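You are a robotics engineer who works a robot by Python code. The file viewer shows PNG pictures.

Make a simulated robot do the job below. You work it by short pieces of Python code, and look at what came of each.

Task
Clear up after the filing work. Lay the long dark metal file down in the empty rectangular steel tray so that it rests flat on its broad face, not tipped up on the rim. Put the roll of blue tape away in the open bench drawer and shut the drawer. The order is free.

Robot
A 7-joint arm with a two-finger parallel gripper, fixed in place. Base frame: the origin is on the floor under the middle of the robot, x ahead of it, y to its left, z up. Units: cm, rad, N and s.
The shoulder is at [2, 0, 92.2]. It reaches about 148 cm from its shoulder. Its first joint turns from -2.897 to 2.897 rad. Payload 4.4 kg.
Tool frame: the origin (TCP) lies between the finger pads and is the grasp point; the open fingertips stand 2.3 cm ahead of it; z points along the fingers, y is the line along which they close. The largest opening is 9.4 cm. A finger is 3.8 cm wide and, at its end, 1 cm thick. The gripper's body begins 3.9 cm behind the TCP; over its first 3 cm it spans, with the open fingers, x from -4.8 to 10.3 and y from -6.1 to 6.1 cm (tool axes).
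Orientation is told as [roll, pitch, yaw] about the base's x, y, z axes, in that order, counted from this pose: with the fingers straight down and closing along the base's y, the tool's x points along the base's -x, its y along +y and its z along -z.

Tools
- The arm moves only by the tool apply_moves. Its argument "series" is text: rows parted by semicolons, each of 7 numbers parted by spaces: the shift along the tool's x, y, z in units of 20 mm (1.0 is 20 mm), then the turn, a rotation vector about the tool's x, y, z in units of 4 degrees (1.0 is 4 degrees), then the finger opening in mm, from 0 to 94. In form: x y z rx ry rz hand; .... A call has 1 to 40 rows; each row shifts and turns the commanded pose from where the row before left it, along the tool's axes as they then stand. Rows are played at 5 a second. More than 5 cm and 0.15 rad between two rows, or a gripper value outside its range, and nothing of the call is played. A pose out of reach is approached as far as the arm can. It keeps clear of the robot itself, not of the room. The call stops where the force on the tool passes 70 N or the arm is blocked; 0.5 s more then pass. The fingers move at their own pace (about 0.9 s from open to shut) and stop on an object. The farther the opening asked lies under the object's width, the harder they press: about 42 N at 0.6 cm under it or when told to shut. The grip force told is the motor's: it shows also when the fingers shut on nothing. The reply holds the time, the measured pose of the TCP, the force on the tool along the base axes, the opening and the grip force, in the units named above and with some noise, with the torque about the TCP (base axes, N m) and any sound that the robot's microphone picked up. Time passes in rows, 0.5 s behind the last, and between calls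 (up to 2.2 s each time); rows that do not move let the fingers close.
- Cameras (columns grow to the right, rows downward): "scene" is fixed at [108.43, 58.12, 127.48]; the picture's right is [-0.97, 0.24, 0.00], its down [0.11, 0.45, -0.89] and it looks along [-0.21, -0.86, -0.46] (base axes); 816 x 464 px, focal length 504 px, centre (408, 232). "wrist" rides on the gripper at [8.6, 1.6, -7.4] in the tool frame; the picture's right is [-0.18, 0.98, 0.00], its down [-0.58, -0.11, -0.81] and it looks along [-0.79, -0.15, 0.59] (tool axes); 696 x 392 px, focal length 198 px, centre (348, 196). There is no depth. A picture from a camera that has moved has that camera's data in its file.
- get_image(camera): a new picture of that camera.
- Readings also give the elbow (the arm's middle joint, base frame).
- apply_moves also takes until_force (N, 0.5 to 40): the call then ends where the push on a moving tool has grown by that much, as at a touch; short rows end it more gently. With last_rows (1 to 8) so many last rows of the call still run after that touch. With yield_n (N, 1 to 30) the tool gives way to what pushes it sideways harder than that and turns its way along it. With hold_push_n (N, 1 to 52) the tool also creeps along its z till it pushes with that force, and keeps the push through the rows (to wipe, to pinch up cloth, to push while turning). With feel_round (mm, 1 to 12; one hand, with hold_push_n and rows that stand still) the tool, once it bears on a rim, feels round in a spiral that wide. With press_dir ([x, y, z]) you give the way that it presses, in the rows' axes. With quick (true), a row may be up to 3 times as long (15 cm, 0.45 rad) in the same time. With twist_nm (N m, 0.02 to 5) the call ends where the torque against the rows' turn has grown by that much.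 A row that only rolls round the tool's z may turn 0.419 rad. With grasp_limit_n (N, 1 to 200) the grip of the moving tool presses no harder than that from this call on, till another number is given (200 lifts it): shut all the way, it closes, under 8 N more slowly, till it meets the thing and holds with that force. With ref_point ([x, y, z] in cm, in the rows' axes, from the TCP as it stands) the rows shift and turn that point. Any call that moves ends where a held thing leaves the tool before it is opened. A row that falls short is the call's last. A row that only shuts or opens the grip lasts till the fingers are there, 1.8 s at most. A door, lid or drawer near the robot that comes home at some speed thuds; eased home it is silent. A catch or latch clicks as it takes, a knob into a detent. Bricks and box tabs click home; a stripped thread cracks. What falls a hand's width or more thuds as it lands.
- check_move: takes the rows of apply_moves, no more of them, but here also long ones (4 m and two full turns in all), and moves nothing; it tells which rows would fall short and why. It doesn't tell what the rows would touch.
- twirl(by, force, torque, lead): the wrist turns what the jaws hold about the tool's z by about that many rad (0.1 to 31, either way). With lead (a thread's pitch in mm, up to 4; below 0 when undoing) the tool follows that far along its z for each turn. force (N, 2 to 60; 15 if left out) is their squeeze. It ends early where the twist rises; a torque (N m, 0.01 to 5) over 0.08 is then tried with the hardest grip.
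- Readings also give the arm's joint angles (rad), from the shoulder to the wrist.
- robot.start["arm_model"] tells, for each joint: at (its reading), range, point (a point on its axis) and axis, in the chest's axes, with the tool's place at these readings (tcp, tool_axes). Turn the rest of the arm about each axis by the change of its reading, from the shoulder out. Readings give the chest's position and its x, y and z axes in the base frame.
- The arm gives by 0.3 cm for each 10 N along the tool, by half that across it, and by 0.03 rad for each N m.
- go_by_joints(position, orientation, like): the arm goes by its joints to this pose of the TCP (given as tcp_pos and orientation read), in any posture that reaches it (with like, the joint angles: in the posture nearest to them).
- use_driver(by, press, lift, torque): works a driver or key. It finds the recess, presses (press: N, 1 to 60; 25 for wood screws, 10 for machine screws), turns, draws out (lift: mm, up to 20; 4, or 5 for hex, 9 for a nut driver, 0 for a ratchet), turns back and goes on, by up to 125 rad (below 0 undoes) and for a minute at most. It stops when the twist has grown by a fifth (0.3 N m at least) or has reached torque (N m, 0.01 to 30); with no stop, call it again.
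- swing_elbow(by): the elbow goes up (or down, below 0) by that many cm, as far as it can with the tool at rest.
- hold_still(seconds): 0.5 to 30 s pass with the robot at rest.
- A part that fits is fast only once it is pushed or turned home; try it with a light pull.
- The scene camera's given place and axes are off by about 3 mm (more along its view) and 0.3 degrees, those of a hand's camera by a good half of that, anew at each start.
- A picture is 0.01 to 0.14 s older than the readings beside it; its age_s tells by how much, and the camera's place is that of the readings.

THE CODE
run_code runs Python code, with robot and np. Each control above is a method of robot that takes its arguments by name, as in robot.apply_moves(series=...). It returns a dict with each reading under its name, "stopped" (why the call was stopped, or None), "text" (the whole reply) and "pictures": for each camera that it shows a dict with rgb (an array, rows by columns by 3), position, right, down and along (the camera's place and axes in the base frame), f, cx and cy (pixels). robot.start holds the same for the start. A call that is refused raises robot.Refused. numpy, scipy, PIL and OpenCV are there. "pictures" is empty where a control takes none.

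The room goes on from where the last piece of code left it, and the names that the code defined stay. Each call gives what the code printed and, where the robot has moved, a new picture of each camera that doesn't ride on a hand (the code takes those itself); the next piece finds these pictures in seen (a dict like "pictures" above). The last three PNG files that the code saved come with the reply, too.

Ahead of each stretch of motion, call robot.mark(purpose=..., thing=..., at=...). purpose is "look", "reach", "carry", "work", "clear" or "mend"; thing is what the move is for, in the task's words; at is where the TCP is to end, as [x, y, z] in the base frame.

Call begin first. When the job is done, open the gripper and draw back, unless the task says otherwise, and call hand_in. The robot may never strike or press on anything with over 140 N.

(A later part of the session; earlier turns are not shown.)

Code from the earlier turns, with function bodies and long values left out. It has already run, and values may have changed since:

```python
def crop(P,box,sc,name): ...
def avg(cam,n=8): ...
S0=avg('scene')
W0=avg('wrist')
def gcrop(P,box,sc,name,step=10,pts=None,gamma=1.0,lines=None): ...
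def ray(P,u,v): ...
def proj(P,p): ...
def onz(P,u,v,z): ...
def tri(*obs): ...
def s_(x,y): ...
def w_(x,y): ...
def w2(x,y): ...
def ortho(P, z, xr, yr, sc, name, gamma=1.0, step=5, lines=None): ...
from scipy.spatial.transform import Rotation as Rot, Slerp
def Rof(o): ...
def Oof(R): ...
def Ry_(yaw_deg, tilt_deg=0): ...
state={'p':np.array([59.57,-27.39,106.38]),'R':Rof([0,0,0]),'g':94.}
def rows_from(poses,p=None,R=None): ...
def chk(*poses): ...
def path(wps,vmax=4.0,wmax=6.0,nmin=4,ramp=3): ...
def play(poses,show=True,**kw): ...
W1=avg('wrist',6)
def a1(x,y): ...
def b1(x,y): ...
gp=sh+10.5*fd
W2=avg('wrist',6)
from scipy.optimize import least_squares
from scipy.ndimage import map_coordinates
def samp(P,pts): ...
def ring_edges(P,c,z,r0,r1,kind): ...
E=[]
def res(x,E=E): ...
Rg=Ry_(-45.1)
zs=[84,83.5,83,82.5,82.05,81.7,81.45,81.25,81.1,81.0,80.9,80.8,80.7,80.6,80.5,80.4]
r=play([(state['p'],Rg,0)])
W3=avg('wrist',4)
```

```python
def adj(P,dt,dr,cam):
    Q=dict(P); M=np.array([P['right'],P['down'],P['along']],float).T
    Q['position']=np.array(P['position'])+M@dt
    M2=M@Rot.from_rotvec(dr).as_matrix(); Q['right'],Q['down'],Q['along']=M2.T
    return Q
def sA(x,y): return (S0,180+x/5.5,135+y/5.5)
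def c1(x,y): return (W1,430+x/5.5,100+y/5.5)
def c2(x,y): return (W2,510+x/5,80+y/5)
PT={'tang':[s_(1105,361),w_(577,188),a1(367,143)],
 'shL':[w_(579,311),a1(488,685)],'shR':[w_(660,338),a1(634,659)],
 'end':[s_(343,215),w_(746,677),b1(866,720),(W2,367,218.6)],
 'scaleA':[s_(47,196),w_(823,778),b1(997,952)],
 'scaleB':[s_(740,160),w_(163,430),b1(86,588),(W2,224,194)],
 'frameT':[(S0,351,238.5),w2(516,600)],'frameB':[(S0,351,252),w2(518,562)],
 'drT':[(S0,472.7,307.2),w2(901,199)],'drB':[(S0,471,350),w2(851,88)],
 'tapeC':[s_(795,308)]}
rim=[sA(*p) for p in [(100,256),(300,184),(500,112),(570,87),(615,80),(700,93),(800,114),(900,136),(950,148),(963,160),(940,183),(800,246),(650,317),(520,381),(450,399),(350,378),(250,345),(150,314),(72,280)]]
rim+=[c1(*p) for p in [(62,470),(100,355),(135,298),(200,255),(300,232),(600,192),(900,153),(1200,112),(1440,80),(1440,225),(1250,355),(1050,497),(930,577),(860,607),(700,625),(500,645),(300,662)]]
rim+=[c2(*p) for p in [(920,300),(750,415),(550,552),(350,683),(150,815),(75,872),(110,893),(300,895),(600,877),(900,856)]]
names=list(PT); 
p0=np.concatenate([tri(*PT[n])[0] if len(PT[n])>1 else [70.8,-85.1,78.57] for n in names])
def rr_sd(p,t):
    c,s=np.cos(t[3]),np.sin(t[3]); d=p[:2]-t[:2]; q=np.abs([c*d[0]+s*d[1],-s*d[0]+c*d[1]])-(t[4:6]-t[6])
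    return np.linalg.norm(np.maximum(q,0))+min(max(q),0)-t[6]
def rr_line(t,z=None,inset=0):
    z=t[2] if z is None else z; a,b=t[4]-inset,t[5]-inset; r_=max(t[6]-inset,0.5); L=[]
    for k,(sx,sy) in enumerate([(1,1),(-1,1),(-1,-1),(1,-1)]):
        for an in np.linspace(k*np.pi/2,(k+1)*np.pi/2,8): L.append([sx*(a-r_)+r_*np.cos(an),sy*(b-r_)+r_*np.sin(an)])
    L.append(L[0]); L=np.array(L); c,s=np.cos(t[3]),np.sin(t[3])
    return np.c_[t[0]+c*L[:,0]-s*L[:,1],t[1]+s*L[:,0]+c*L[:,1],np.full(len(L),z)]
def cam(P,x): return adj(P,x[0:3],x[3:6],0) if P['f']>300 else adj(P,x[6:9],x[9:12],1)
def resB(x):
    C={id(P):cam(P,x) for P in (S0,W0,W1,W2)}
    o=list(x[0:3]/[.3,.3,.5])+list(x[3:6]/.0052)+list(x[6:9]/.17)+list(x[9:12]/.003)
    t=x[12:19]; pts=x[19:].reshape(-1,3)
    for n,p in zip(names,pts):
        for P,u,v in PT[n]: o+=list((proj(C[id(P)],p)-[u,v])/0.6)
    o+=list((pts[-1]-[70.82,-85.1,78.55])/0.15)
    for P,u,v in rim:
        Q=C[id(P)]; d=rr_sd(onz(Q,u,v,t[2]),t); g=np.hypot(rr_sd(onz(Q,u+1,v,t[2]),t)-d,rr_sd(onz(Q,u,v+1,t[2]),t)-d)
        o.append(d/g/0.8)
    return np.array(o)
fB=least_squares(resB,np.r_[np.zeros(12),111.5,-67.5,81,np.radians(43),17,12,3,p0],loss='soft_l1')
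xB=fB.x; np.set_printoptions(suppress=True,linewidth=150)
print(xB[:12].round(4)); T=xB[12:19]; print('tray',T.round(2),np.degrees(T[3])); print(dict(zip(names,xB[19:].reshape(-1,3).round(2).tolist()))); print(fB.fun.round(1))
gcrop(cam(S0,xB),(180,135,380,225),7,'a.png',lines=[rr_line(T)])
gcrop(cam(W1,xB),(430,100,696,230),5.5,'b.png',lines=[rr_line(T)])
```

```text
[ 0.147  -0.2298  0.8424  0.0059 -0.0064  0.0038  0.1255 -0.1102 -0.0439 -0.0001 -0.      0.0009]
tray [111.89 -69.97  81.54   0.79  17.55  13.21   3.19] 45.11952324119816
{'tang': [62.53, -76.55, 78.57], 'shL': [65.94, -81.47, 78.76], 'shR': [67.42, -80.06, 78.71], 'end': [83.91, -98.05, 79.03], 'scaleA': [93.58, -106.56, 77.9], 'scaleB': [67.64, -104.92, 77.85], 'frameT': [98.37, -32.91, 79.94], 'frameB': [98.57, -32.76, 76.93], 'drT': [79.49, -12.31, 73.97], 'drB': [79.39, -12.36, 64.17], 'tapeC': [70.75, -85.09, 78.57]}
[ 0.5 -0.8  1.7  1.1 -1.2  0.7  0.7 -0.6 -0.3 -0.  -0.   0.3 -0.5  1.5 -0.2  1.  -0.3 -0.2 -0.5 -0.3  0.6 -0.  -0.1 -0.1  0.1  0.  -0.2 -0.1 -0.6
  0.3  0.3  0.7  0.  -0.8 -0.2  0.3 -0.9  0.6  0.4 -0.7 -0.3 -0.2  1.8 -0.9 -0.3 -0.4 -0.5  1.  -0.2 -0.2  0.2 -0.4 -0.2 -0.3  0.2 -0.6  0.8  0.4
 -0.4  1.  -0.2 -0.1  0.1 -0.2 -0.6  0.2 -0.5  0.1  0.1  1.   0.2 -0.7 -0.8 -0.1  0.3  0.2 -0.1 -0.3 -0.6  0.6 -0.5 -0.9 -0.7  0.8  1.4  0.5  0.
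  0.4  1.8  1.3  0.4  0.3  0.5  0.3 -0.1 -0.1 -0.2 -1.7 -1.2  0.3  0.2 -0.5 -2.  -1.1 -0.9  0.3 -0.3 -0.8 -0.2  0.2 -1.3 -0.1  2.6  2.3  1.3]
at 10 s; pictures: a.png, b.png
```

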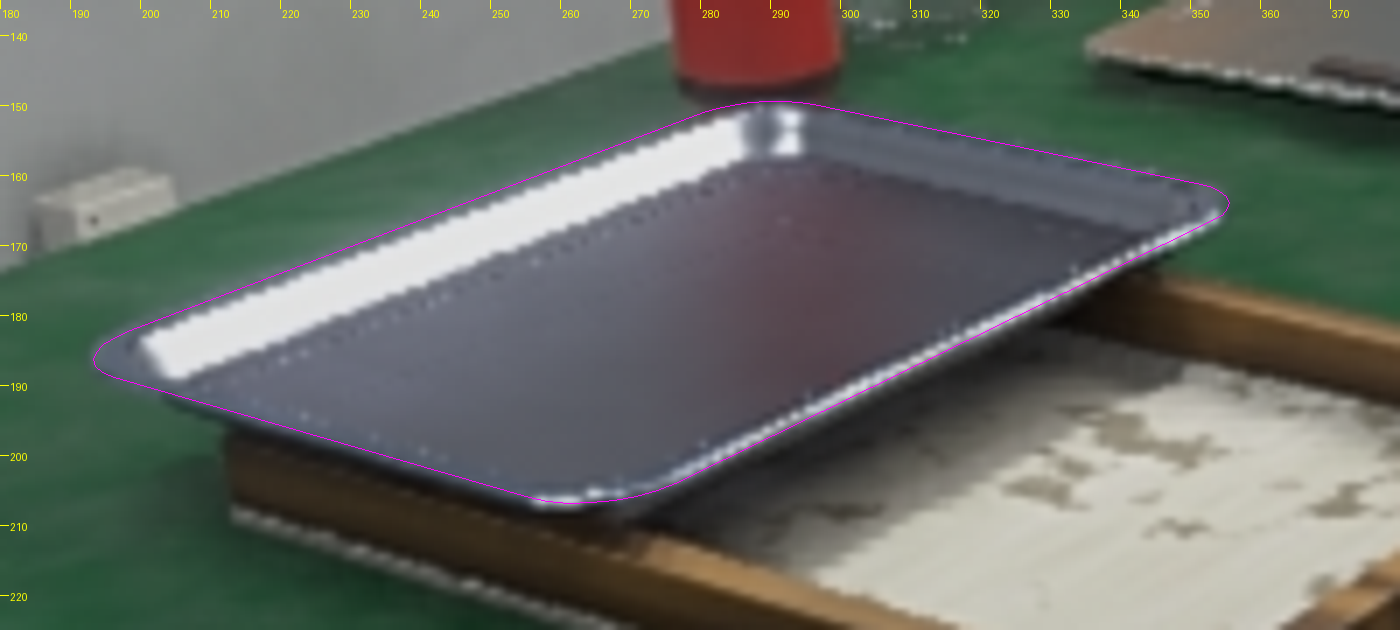

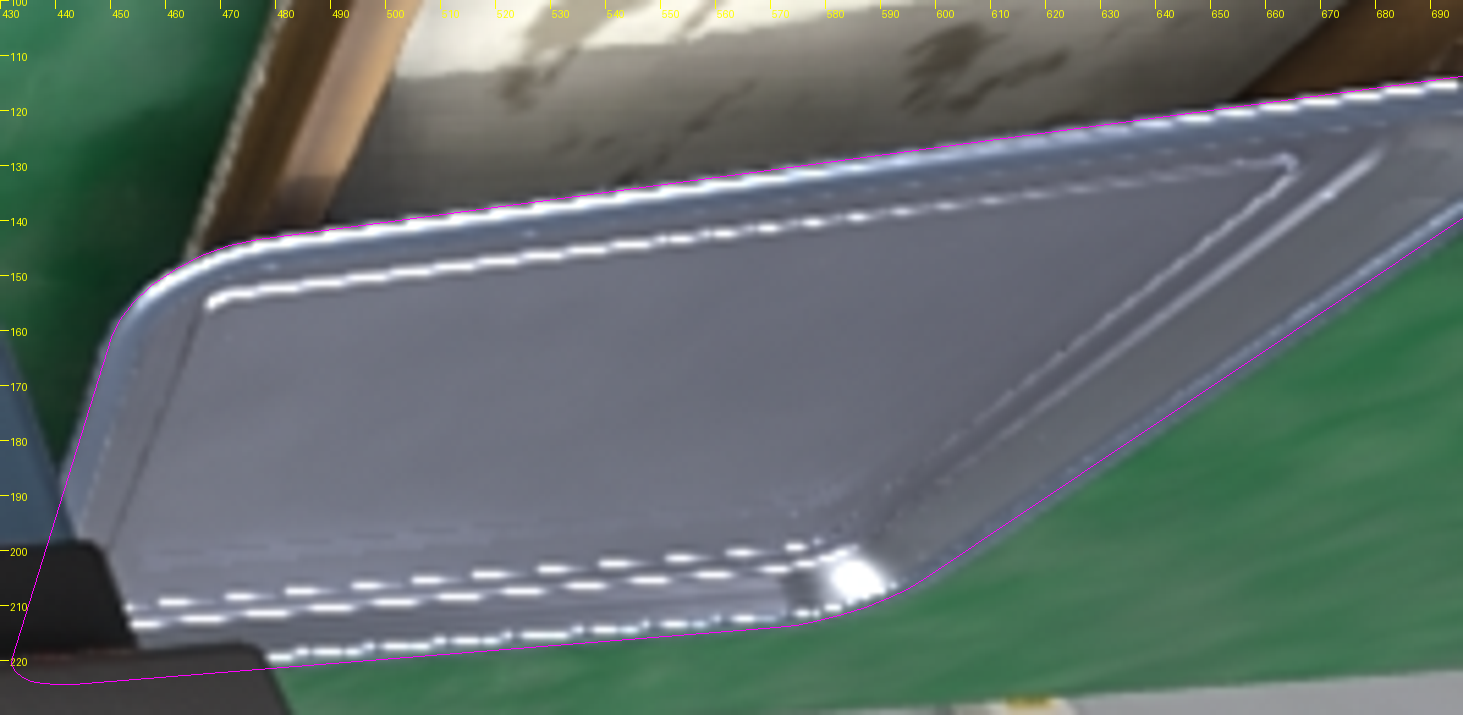

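```python
def file_outline(p,yaw,z):
    d=np.array([np.cos(np.radians(yaw)),np.sin(np.radians(yaw))]); n=np.array([-d[1],d[0]])
    return [[*(np.array(p[:2])+a*d+b*n),z] for a,b in [(-16.5,0.1),(-10.5,0.45),(-10.5,1.05),(5,1.05),(13.9,0.75),(13.9,-0.75),(5,-1.05),(-10.5,-1.05),(-10.5,-0.45),(-16.5,-0.1),(-16.5,0.1)]]
pl=np.array([112.0,-69.1]); yawp=14
L=[rr_line(T,79.8,2.3),file_outline(pl,yawp,79.8)]
_=ortho(cam(W1,xB),79.8,(85,140),(-97,-42),18,'a.png',lines=L)
_=ortho(cam(S0,xB),79.8,(85,140),(-97,-42),18,'b.png',lines=L)
print('thermos',onz(cam(S0,xB),288,147,75.5))
carry=path([((74.2,-88.2,83.5),Rg,0),((80,-85,88),Ry_(-38),0),((103,-73,88),Ry_(6),0),((111.6,-69.0,86),Ry_(yawp),0)],vmax=3.0,ramp=4)
print(len(carry)); print(robot.check_move(series=rows_from(carry+[((*pl,84),Ry_(yawp),0),((*pl,81.5),Ry_(yawp),0)]))['text'])
print(np.array([c[0] for c in carry]).round(1))
```

```text
thermos [ 108.99406335 -112.80060153   75.5       ]
20
every row is in reach
[[ 74.1 -88.3  81.4]
 [ 74.1 -88.2  82.6]
 [ 74.4 -88.1  84.3]
 [ 75.8 -87.3  86. ]
 [ 78.  -86.1  87.5]
 [ 80.5 -84.7  88. ]
 [ 83.1 -83.3  88. ]
 [ 85.7 -82.   88. ]
 [ 88.2 -80.6  88. ]
 [ 90.8 -79.2  88. ]
 [ 93.4 -77.9  88. ]
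 [ 96.  -76.5  88. ]
 [ 98.6 -75.2  88. ]
 [101.2 -73.9  88. ]
 [103.9 -72.6  88. ]
 [106.5 -71.3  87.5]
 [108.5 -70.4  87. ]
 [110.1 -69.7  86.5]
 [111.1 -69.2  86.2]
 [111.6 -69.   86. ]]
at 10 s; pictures: scene, a.png, b.png
```

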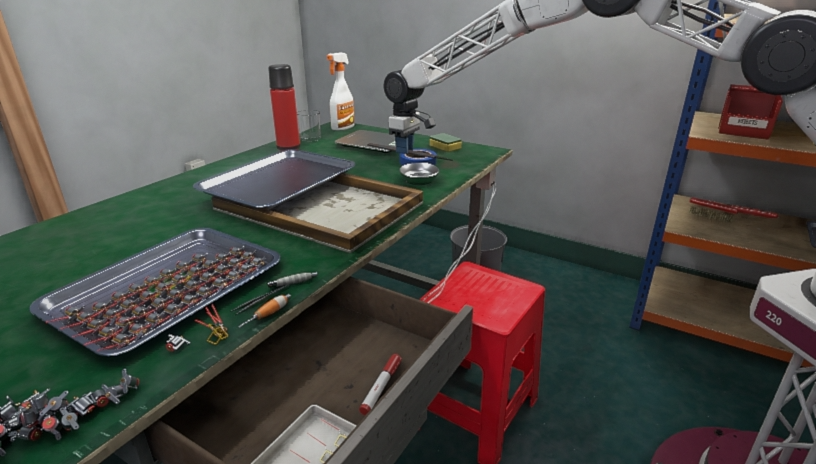

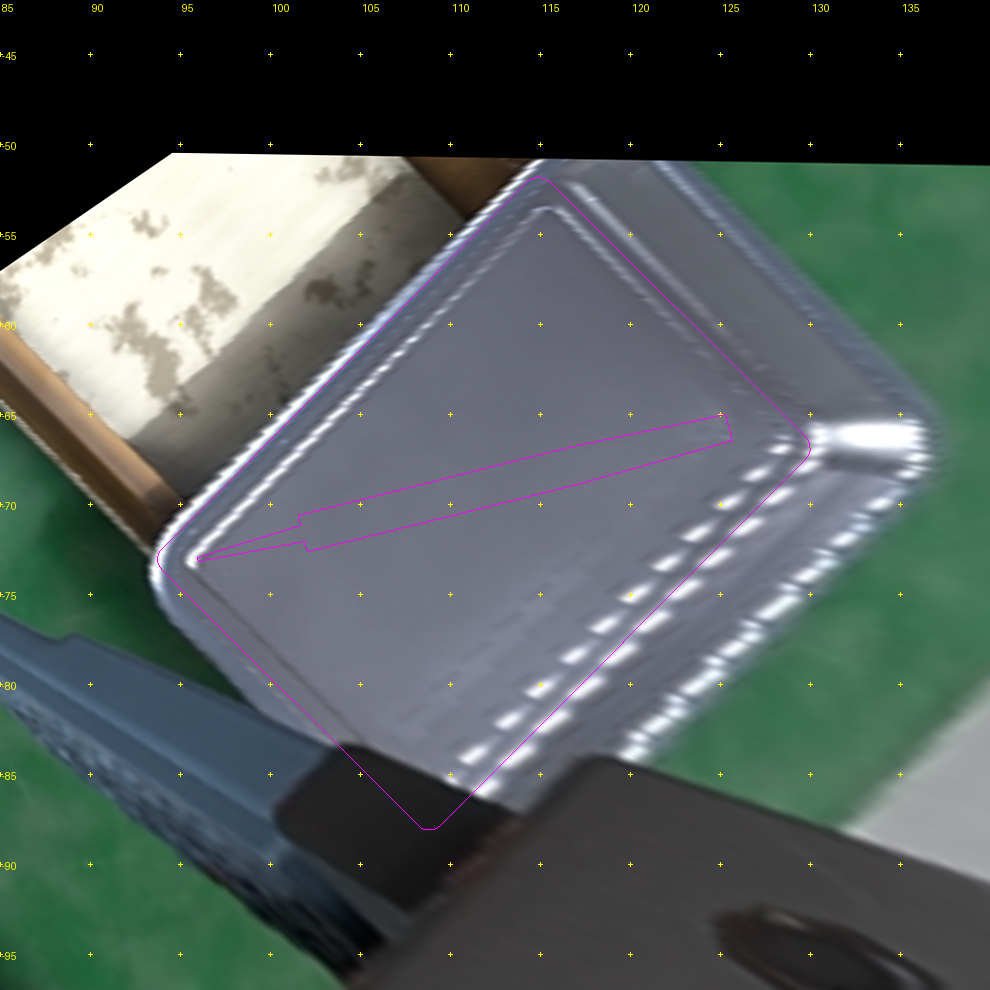

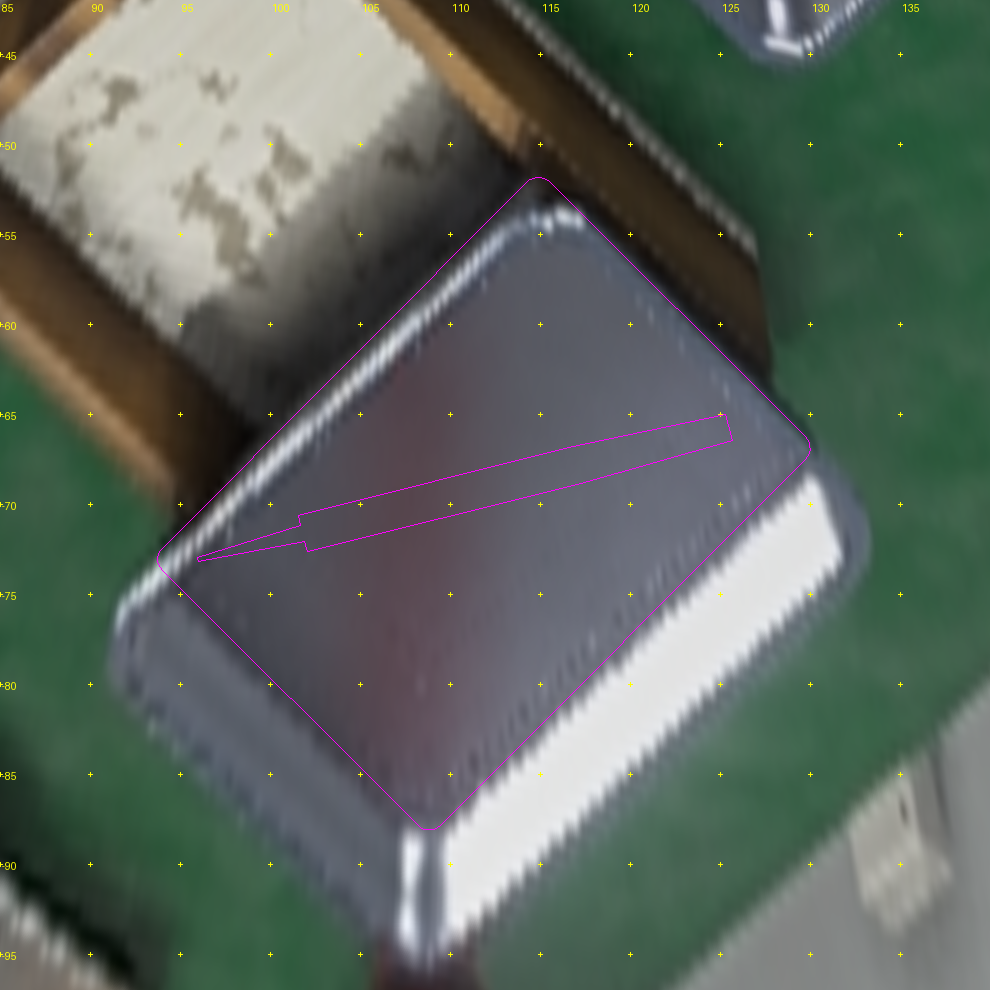

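```python
pl=np.array([112.2,-69.2]); yawp=13
robot.mark(purpose='carry',thing='long dark metal file',at=[*pl,82.4])
carry=path([((74.2,-88.2,83.5),Rg,0),((80,-85,88),Ry_(-38),0),((103,-73,88),Ry_(5),0),((111.8,-69.0,86),Ry_(yawp),0)],vmax=3.0,ramp=4)
r=play(carry); r4=r
W4=avg('wrist',6); S4=avg('scene',6)
L=[rr_line(T),rr_line(T,80.1,2.3),file_outline(pl,yawp,80.1)]
gcrop(cam(W4,xB),(0,0,696,392),2,'a.png',step=50,lines=L)
gcrop(cam(S4,xB),(180,100,380,225),7,'b.png',lines=[file_outline(r['tcp_pos'],yawp,r['tcp_pos'][2]-1.9)])
```

```text
time: 14.6
tcp_pos: [111.96, -68.92, 85.95]
orientation: [-0.006, -0.005, 0.226]
wrist_force: [0.9, 0.6, -1.7]
moment: [0.03, 0.01, 0.01]
grip_width: 2.08
finger_force: 42.2
joint angles: [0.56, 1.365, -0.059, 0.339, -0.002, 1.492, -0.785]
elbow: [58.7, -35.73, 102.94]
joints allow a turn about the tool's z of: [3.665, -2.094]
chest position: [0.04, 0.04, 92.39]
chest axes: [[1.0, 0.0001, 0.0], [-0.0001, 1.0, 0.0], [0.0, 0.0, 1.0]]
commanded [111.8 -69.   86. ] [0.    0.    0.227]
at 15 s; pictures: scene, a.png, b.png
```

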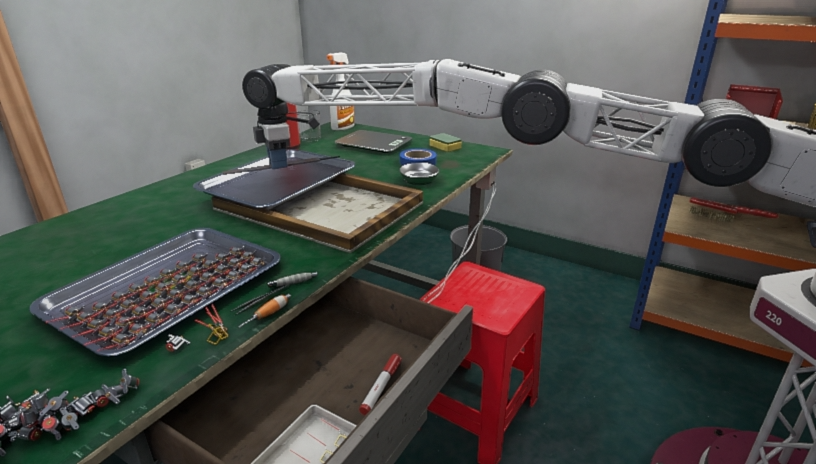

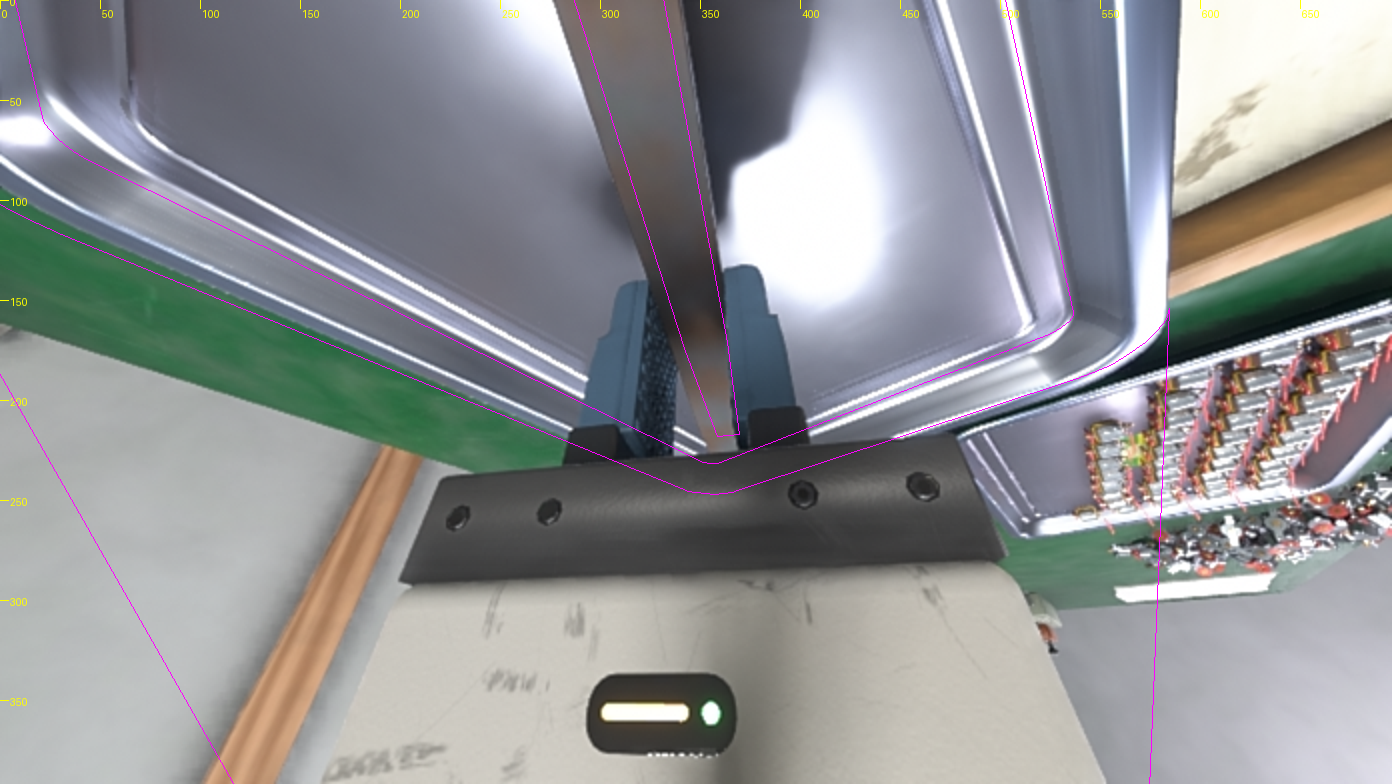

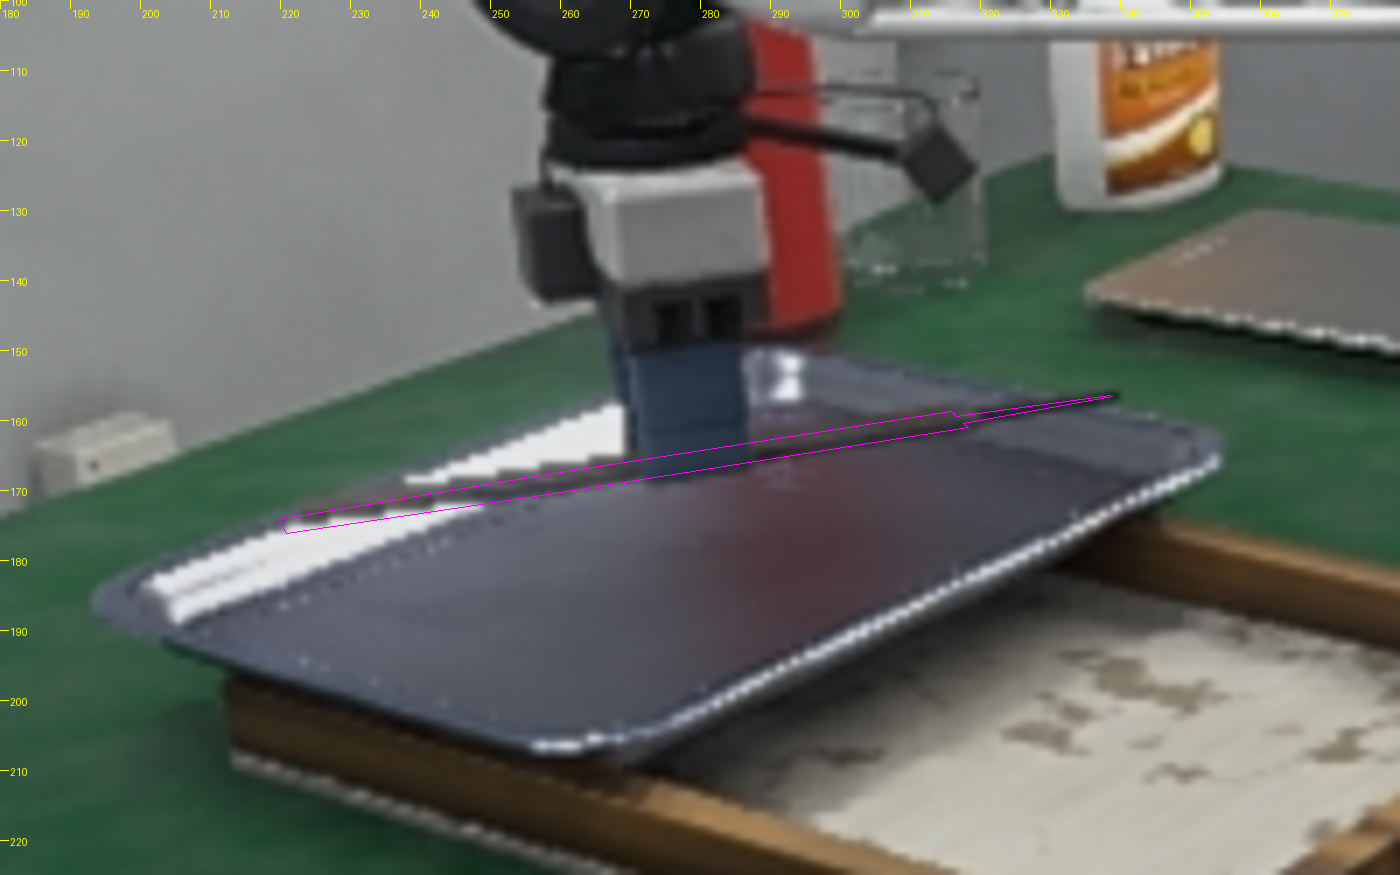

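```python
rim4=[(W4,x/2,y/2) for x,y in [(1180,10),(1172,200),(1167,310),(1140,355),(1090,380),(1000,409),(920,436),(10,190),(100,237),(300,321),(540,425)]]
rim_all=rim+rim4
def resB(x):
    C={id(P):cam(P,x) for P in (S0,W0,W1,W2,W4)}
    o=list(x[0:3]/[.3,.3,.5])+list(x[3:6]/.0052)+list(x[6:9]/.17)+list(x[9:12]/.003)
    t=x[12:19]; pts=x[19:].reshape(-1,3)
    for n,p in zip(names,pts):
        for P,u,v in PT[n]: o+=list((proj(C[id(P)],p)-[u,v])/0.6)
    o+=list((pts[-1]-[70.82,-85.1,78.55])/0.15)
    for P,u,v in rim_all:
        Q=C[id(P)]; d=rr_sd(onz(Q,u,v,t[2]),t); g=np.hypot(rr_sd(onz(Q,u+1,v,t[2]),t)-d,rr_sd(onz(Q,u,v+1,t[2]),t)-d)
        o.append(d/g/(1.5 if P is W4 else 0.8))
    return np.array(o)
fB=least_squares(resB,xB,loss='soft_l1'); xB=fB.x; T=xB[12:19]; print(xB[:12].round(4),'tray',T.round(2),np.degrees(T[3]))
L=[rr_line(T,80.1,2.3),file_outline(pl,yawp,80.1)]
_=ortho(cam(W4,xB),80.1,(88,138),(-94,-46),18,'a.png',lines=L)
_=ortho(cam(W1,xB),80.1,(88,138),(-94,-46),18,'b.png',lines=L)
```

```text
[ 0.1462 -0.1288  0.4959  0.0059 -0.005  -0.0005  0.0985 -0.1584 -0.2195  0.0018  0.0024 -0.0009] tray [111.83 -69.45  81.48   0.78  17.64  13.     3.05] 44.96044876402369
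at 15 s; pictures: a.png, b.png
```

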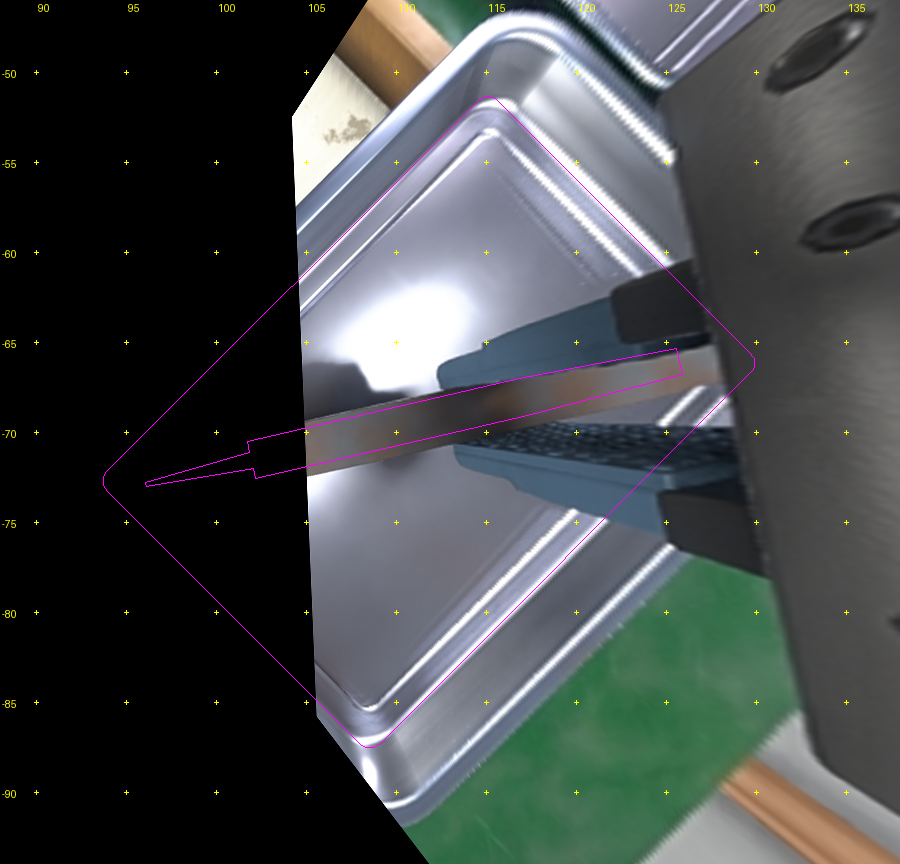

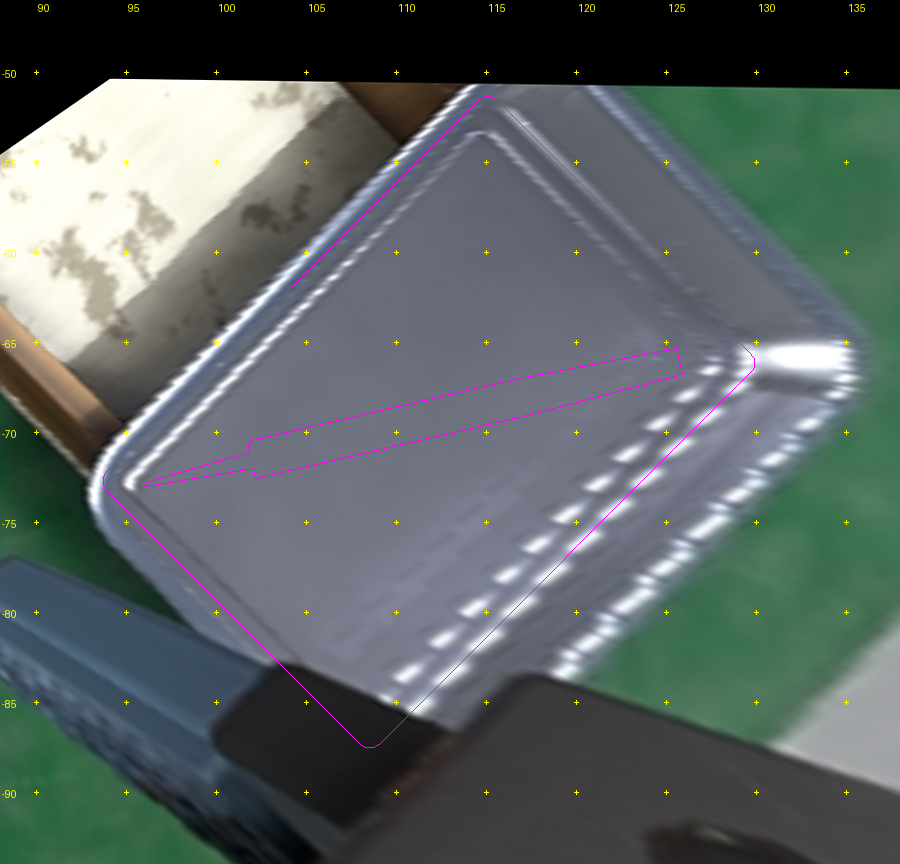

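```python
pl=np.array([112.1,-69.15]); Rp=Ry_(12)
zs=[85.5,85,84.5,84,83.55,83.2,82.9,82.7,82.55,82.42,82.3,82.2,82.1,82.0,81.9,81.8,81.7,81.6,81.5,81.4]
p_s=state['p'].copy(); poses=[]
for i,z in enumerate(zs):
    t=min(1,(i+1)/6); poses.append(((*(p_s[:2]*(1-t)+pl*t),z),Ry_(13-t),0))
r=play(poses,until_force=3.5)
W5=avg('wrist',4); S5=avg('scene',4)
gcrop(cam(W5,xB),(0,0,696,392),2,'a.png',step=50)
gcrop(cam(S5,xB),(180,100,380,225),7,'b.png',lines=[rr_line(T)])
```

```text
time: 18.6
tcp_pos: [112.13, -69.17, 82.0]
orientation: [-0.002, 0.001, 0.206]
wrist_force: [-1.5, -1.5, 2.7]
moment: [0.11, -0.62, 0.07]
grip_width: 2.09
finger_force: 42.2
joint angles: [0.56, 1.408, -0.061, 0.314, -0.002, 1.478, -0.768]
elbow: [59.19, -35.89, 100.4]
joints allow a turn about the tool's z of: [3.665, -2.094]
chest position: [0.04, 0.04, 92.39]
chest axes: [[1.0, 0.0, 0.0], [0.0, 1.0, 0.0], [0.0, 0.0, 1.0]]
stopped in row 18: the force on the tool changed by as much as was asked; the commanded pose now lies on the row's line, as far along as the tool got
commanded [112.13 -69.17  82.  ] [-0.002  0.001  0.206]
at 19 s; pictures: scene, a.png, b.png
```

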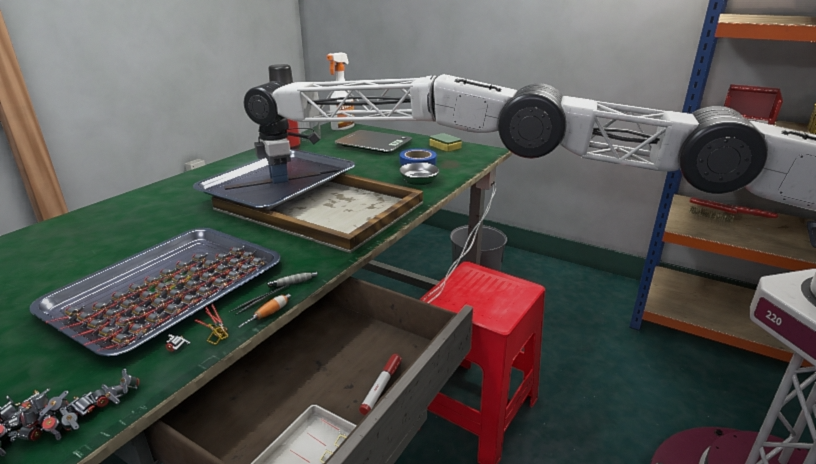

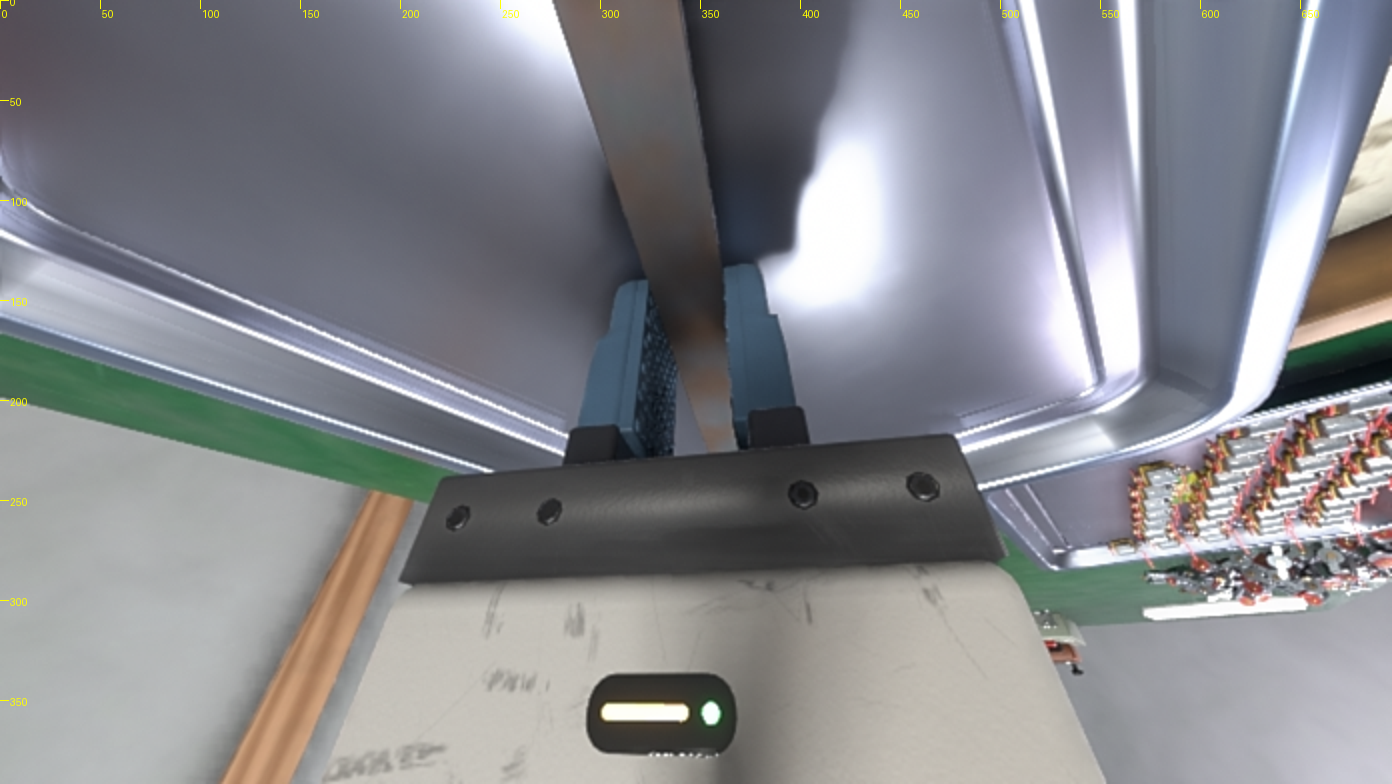

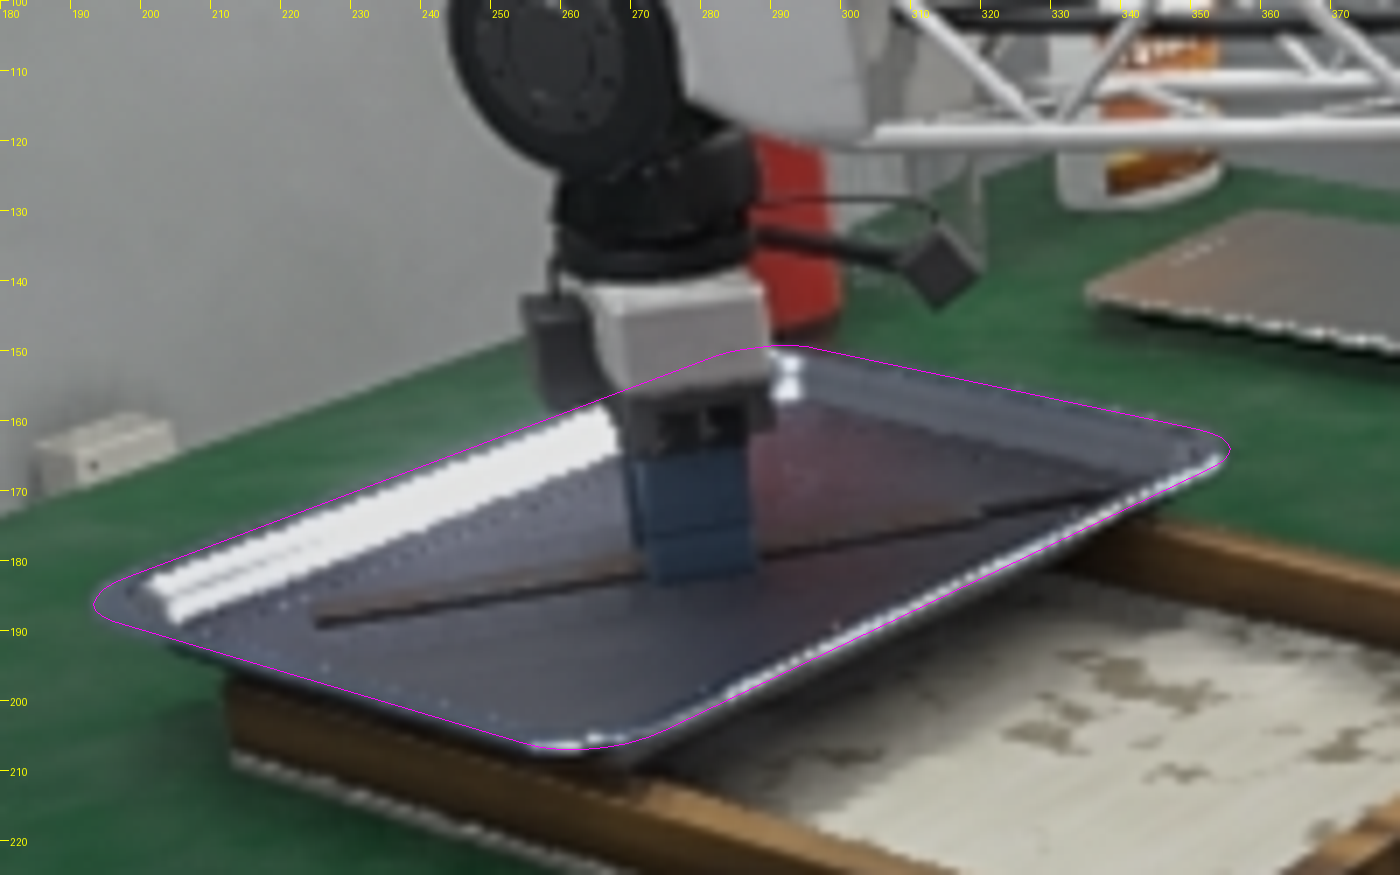

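```python
SC=cam(S0,xB); WC0=cam(W0,xB); WC1=cam(W1,xB)
def ab(p): return np.array([(p[0]+p[1])/2**.5,(p[0]-p[1])/2**.5,p[2]]).round(2)
def xy(a,b,z): return np.array([(a+b)/2**.5,(a-b)/2**.5,z])
def sD(x,y): return (SC,130+x/4,250+y/4)
for z in (75.5,76,76.3):
    print('edge z',z,[ab(onz(SC,*uv,z)) for uv in [(510,149.5),(130,425),(372,250)]],[ab(onz(WC0,*uv,z)) for uv in [(125,80),(220,122.5),(250,137),(428,219)]])
print('front top',ab(tri(sD(1372,229),(WC0,250+901/5,80+199/5))[0]),'bot',ab(tri(sD(1365,398),(WC0,250+851/5,80+88/5))[0]))
print('front top far end (wrist)',ab(onz(WC0,250+1318/5,80+538/5,73.8)),ab(onz(WC0,250+1348/5,80+565/5,73.8)))
for n,p,z in [('front outer top edge',(850,856),73.8),('front inner',(1343,218),73.8),('side top R',(1310,255),73),('side top R2',(890,108),73),('side top L',(120,680),73),('side top L2',(380,856),73)]:
    print(n,ab(onz(*sD(*p),z)))
for z in (64.5,65,65.5):
    print(z,[ (n,ab(onz(*sD(*p),z+dz)).tolist()) for n,p,dz in [('floorR',(1200,357),0),('floorR2',(900,240),0),('cap',(1070,425),.9),('end',(938,640),.9),('tray',(735,620),2),('tray2',(487,856),2)]])
def circ(c,rad,z): return [(c[0]+rad*np.cos(t),c[1]+rad*np.sin(t),z) for t in np.linspace(0,2*np.pi,50)]
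gcrop(SC,(130,250,500,464),4,'a.png',gamma=0.7,lines=[circ(xy(61,83,0),5.65,65)])
gcrop(WC1,(260,70,360,165),10,'b.png',lines=[circ((70.8,-85.1),5.65,78.55),circ((70.8,-85.1),5.65,76),circ((70.8,-85.1),3.8,76),circ((70.8,-85.1),3.8,78.55)],gamma=0.7)
gcrop(cam(W2,xB),(210,0,450,150),5,'c.png',lines=[circ((70.8,-85.1),5.65,78.55),circ((70.8,-85.1),3.8,76),circ((70.8,-85.1),3.8,78.55)],gamma=0.7)
```

```text
edge z 75.5 [array([-38.22,  91.07,  75.5 ]), array([96.21, 90.85, 75.5 ]), array([41.81, 90.82, 75.5 ])] [array([-6.3 , 90.44, 75.5 ]), array([ 9.11, 90.37, 75.5 ]), array([15.37, 90.65, 75.5 ]), array([81.49, 91.7 , 75.5 ])]
edge z 76 [array([-36.72,  90.54,  76.  ]), array([96.42, 90.31, 76.  ]), array([42.54, 90.29, 76.  ])] [array([-5.99, 89.97, 76.  ]), array([ 9.22, 89.89, 76.  ]), array([15.4 , 90.17, 76.  ]), array([80.66, 91.21, 76.  ])]
edge z 76.3 [array([-35.82,  90.22,  76.3 ]), array([96.54, 90.  , 76.3 ]), array([42.97, 89.97, 76.3 ])] [array([-5.8 , 89.68, 76.3 ]), array([ 9.29, 89.61, 76.3 ]), array([15.42, 89.88, 76.3 ]), array([80.16, 90.91, 76.3 ])]
front top [47.42 64.64 73.87] bot [47.27 64.59 64.15]
front top far end (wrist) [90.12 64.69 73.8 ] [95.03 64.83 73.8 ]
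front outer top edge [85.53 64.64 73.8 ]
front inner [47.21 66.29 73.8 ]
side top R [49.52 66.77 73.  ]
side top R2 [49.39 90.41 73.  ]
side top L [92.54 90.79 73.  ]
side top L2 [92.68 77.61 73.  ]
64.5 [('floorR', [49.08, 72.5, 64.5]), ('floorR2', [48.93, 90.65, 64.5]), ('cap', [57.33, 74.69, 65.4]), ('end', [70.81, 72.36, 65.4]), ('tray', [74.99, 79.2, 66.5]), ('tray2', [87.8, 79.42, 66.5])]
65 [('floorR', [49.62, 72.21, 65.0]), ('floorR2', [49.48, 90.21, 65.0]), ('cap', [57.81, 74.38, 65.9]), ('end', [71.19, 72.07, 65.9]), ('tray', [75.33, 78.85, 67.0]), ('tray2', [88.04, 79.06, 67.0])]
65.5 [('floorR', [50.16, 71.92, 65.5]), ('floorR2', [50.02, 89.78, 65.5]), ('cap', [58.3, 74.06, 66.4]), ('end', [71.56, 71.77, 66.4]), ('tray', [75.68, 78.49, 67.5]), ('tray2', [88.28, 78.7, 67.5])]
at 19 s; pictures: a.png, b.png, c.png
```

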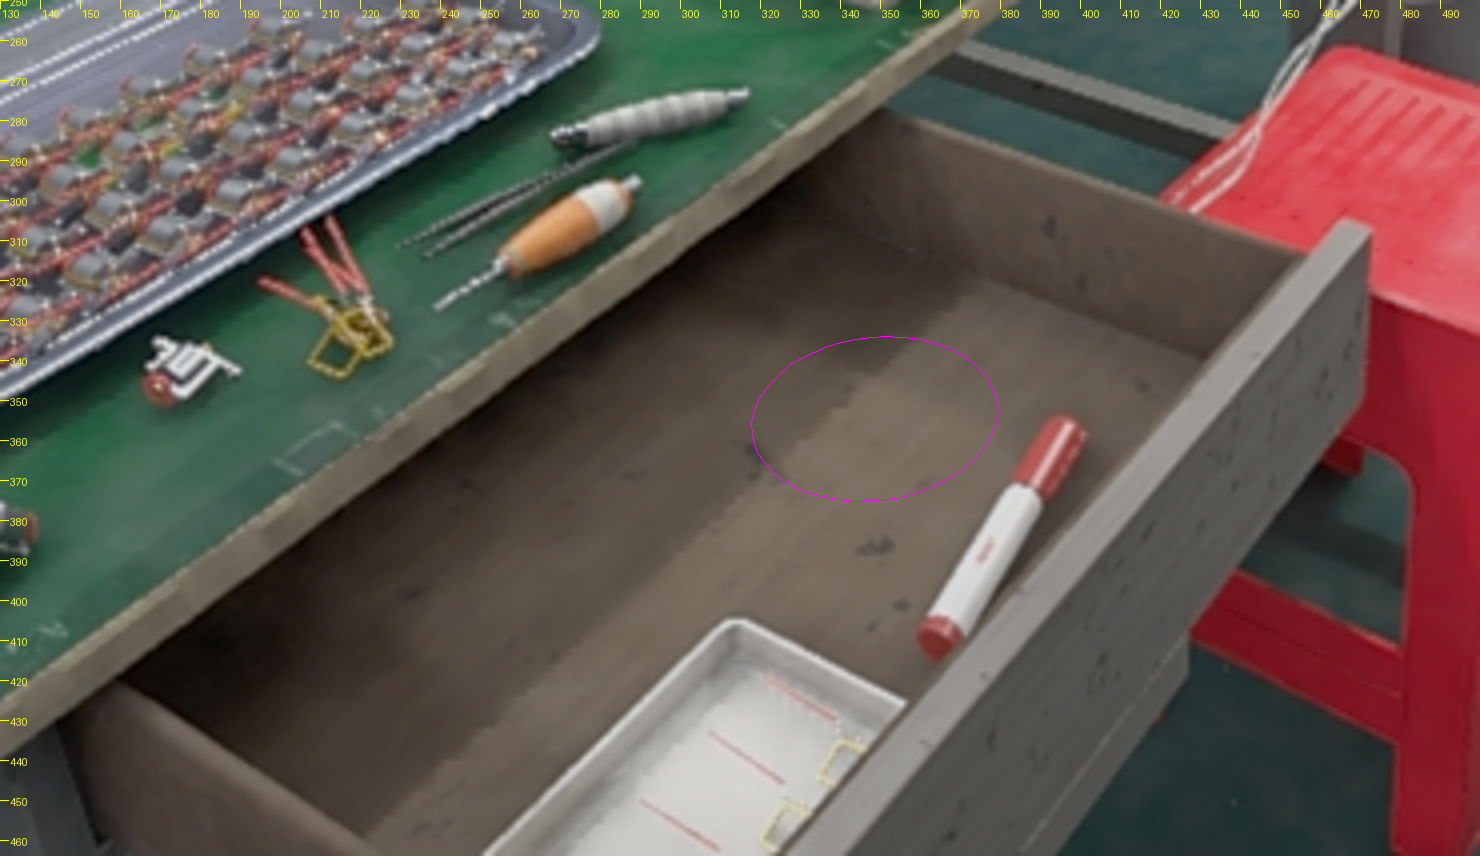

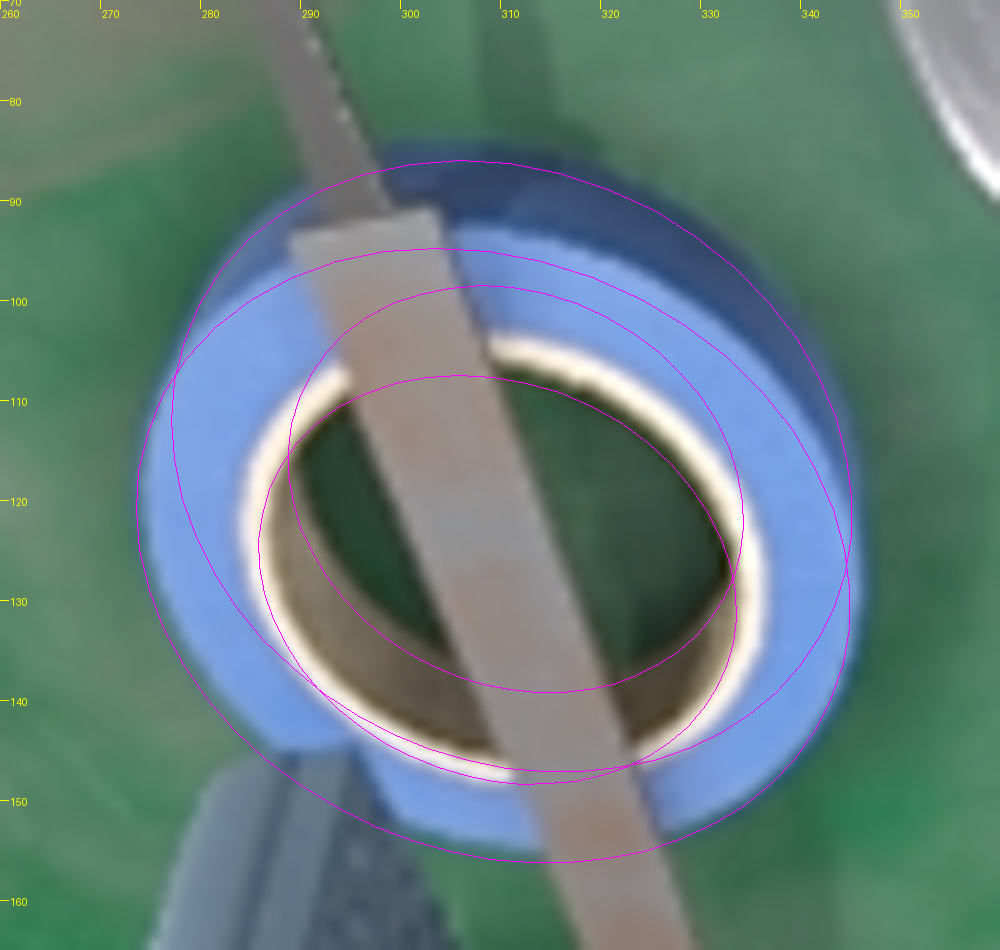

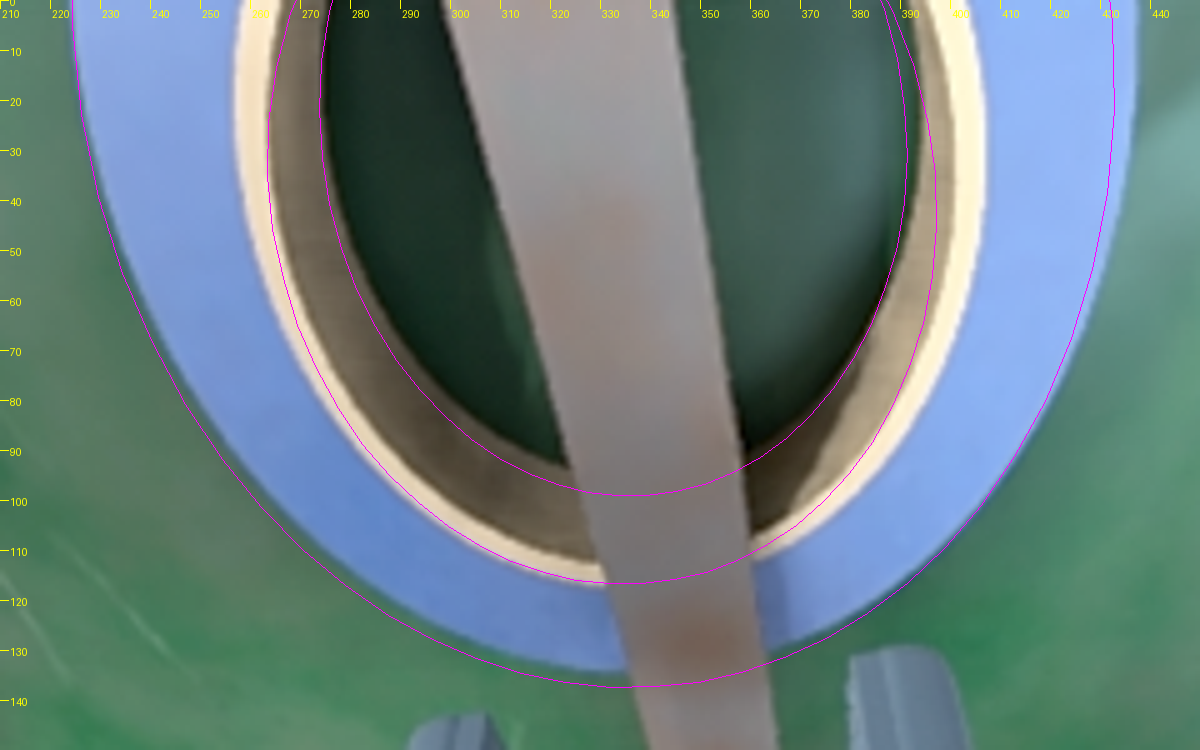

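```python
state.update(p=np.array([*pl,82.0]),R=Rp)
tc=np.array([70.8,-85.0]); tg=tc+4.47*np.array([1,1])/2**.5; Rt=Ry_(-45)
robot.mark(purpose='clear',thing='long dark metal file',at=[*pl,82.0])
r=play([(state['p'],Rp,46)],show=False); print(r['grip_width'],r['wrist_force'],r['stopped']); print(r['text'][-200:])
robot.mark(purpose='reach',thing='roll of blue tape',at=[*tg.round(1),78.7])
r=play(path([((111.4,-69.1,84.8),Rp,46),((102,-72,88),Ry_(0),46),((79,-80.2,87),Ry_(-41),46),((*tg,82.5),Rt,46)],vmax=3.8))
W6=avg('wrist',4); S6=avg('scene',6)
gcrop(W6,(0,0,696,392),2,'a.png',step=50,lines=[circ(tc,5.65,78.55),circ(tc,3.8,78.55)])
gcrop(cam(S6,xB),(180,120,380,225),7,'b.png')
_=ortho(cam(S6,xB),80.1,(88,138),(-94,-46),18,'c.png',lines=[rr_line(T,80.1,2.3),file_outline(pl,12,80.1)])
```

```text
4.64 [0.1, -0.1, 0.9] None
89, -0.768]
elbow: [58.86, -35.68, 99.76]
joints allow a turn about the tool's z of: [3.665, -2.094]
chest position: [0.04, 0.04, 92.39]
chest axes: [[1.0, 0.0, 0.0], [0.0, 1.0, 0.0], [0.0, 0.0, 1.0]]
time: 23.1
tcp_pos: [74.11, -81.83, 82.5]
orientation: [0.001, 0.001, -0.787]
wrist_force: [-0.2, 1.1, 0.3]
moment: [0.02, 0.03, 0.0]
grip_width: 4.65
finger_force: 0.0
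joint angles: [0.85, 0.763, 0.237, 1.159, 0.002, 0.983, -0.063]
elbow: [38.12, -41.0, 130.52]
joints allow a turn about the tool's z of: [2.967, -2.793]
chest position: [0.04, 0.04, 92.39]
chest axes: [[1.0, -0.0001, 0.0], [0.0001, 1.0, 0.0], [0.0, 0.0, 1.0]]
commanded [ 73.96 -81.84  82.5 ] [ 0.     0.    -0.785]
at 23 s; pictures: scene, a.png, b.png, c.png
```

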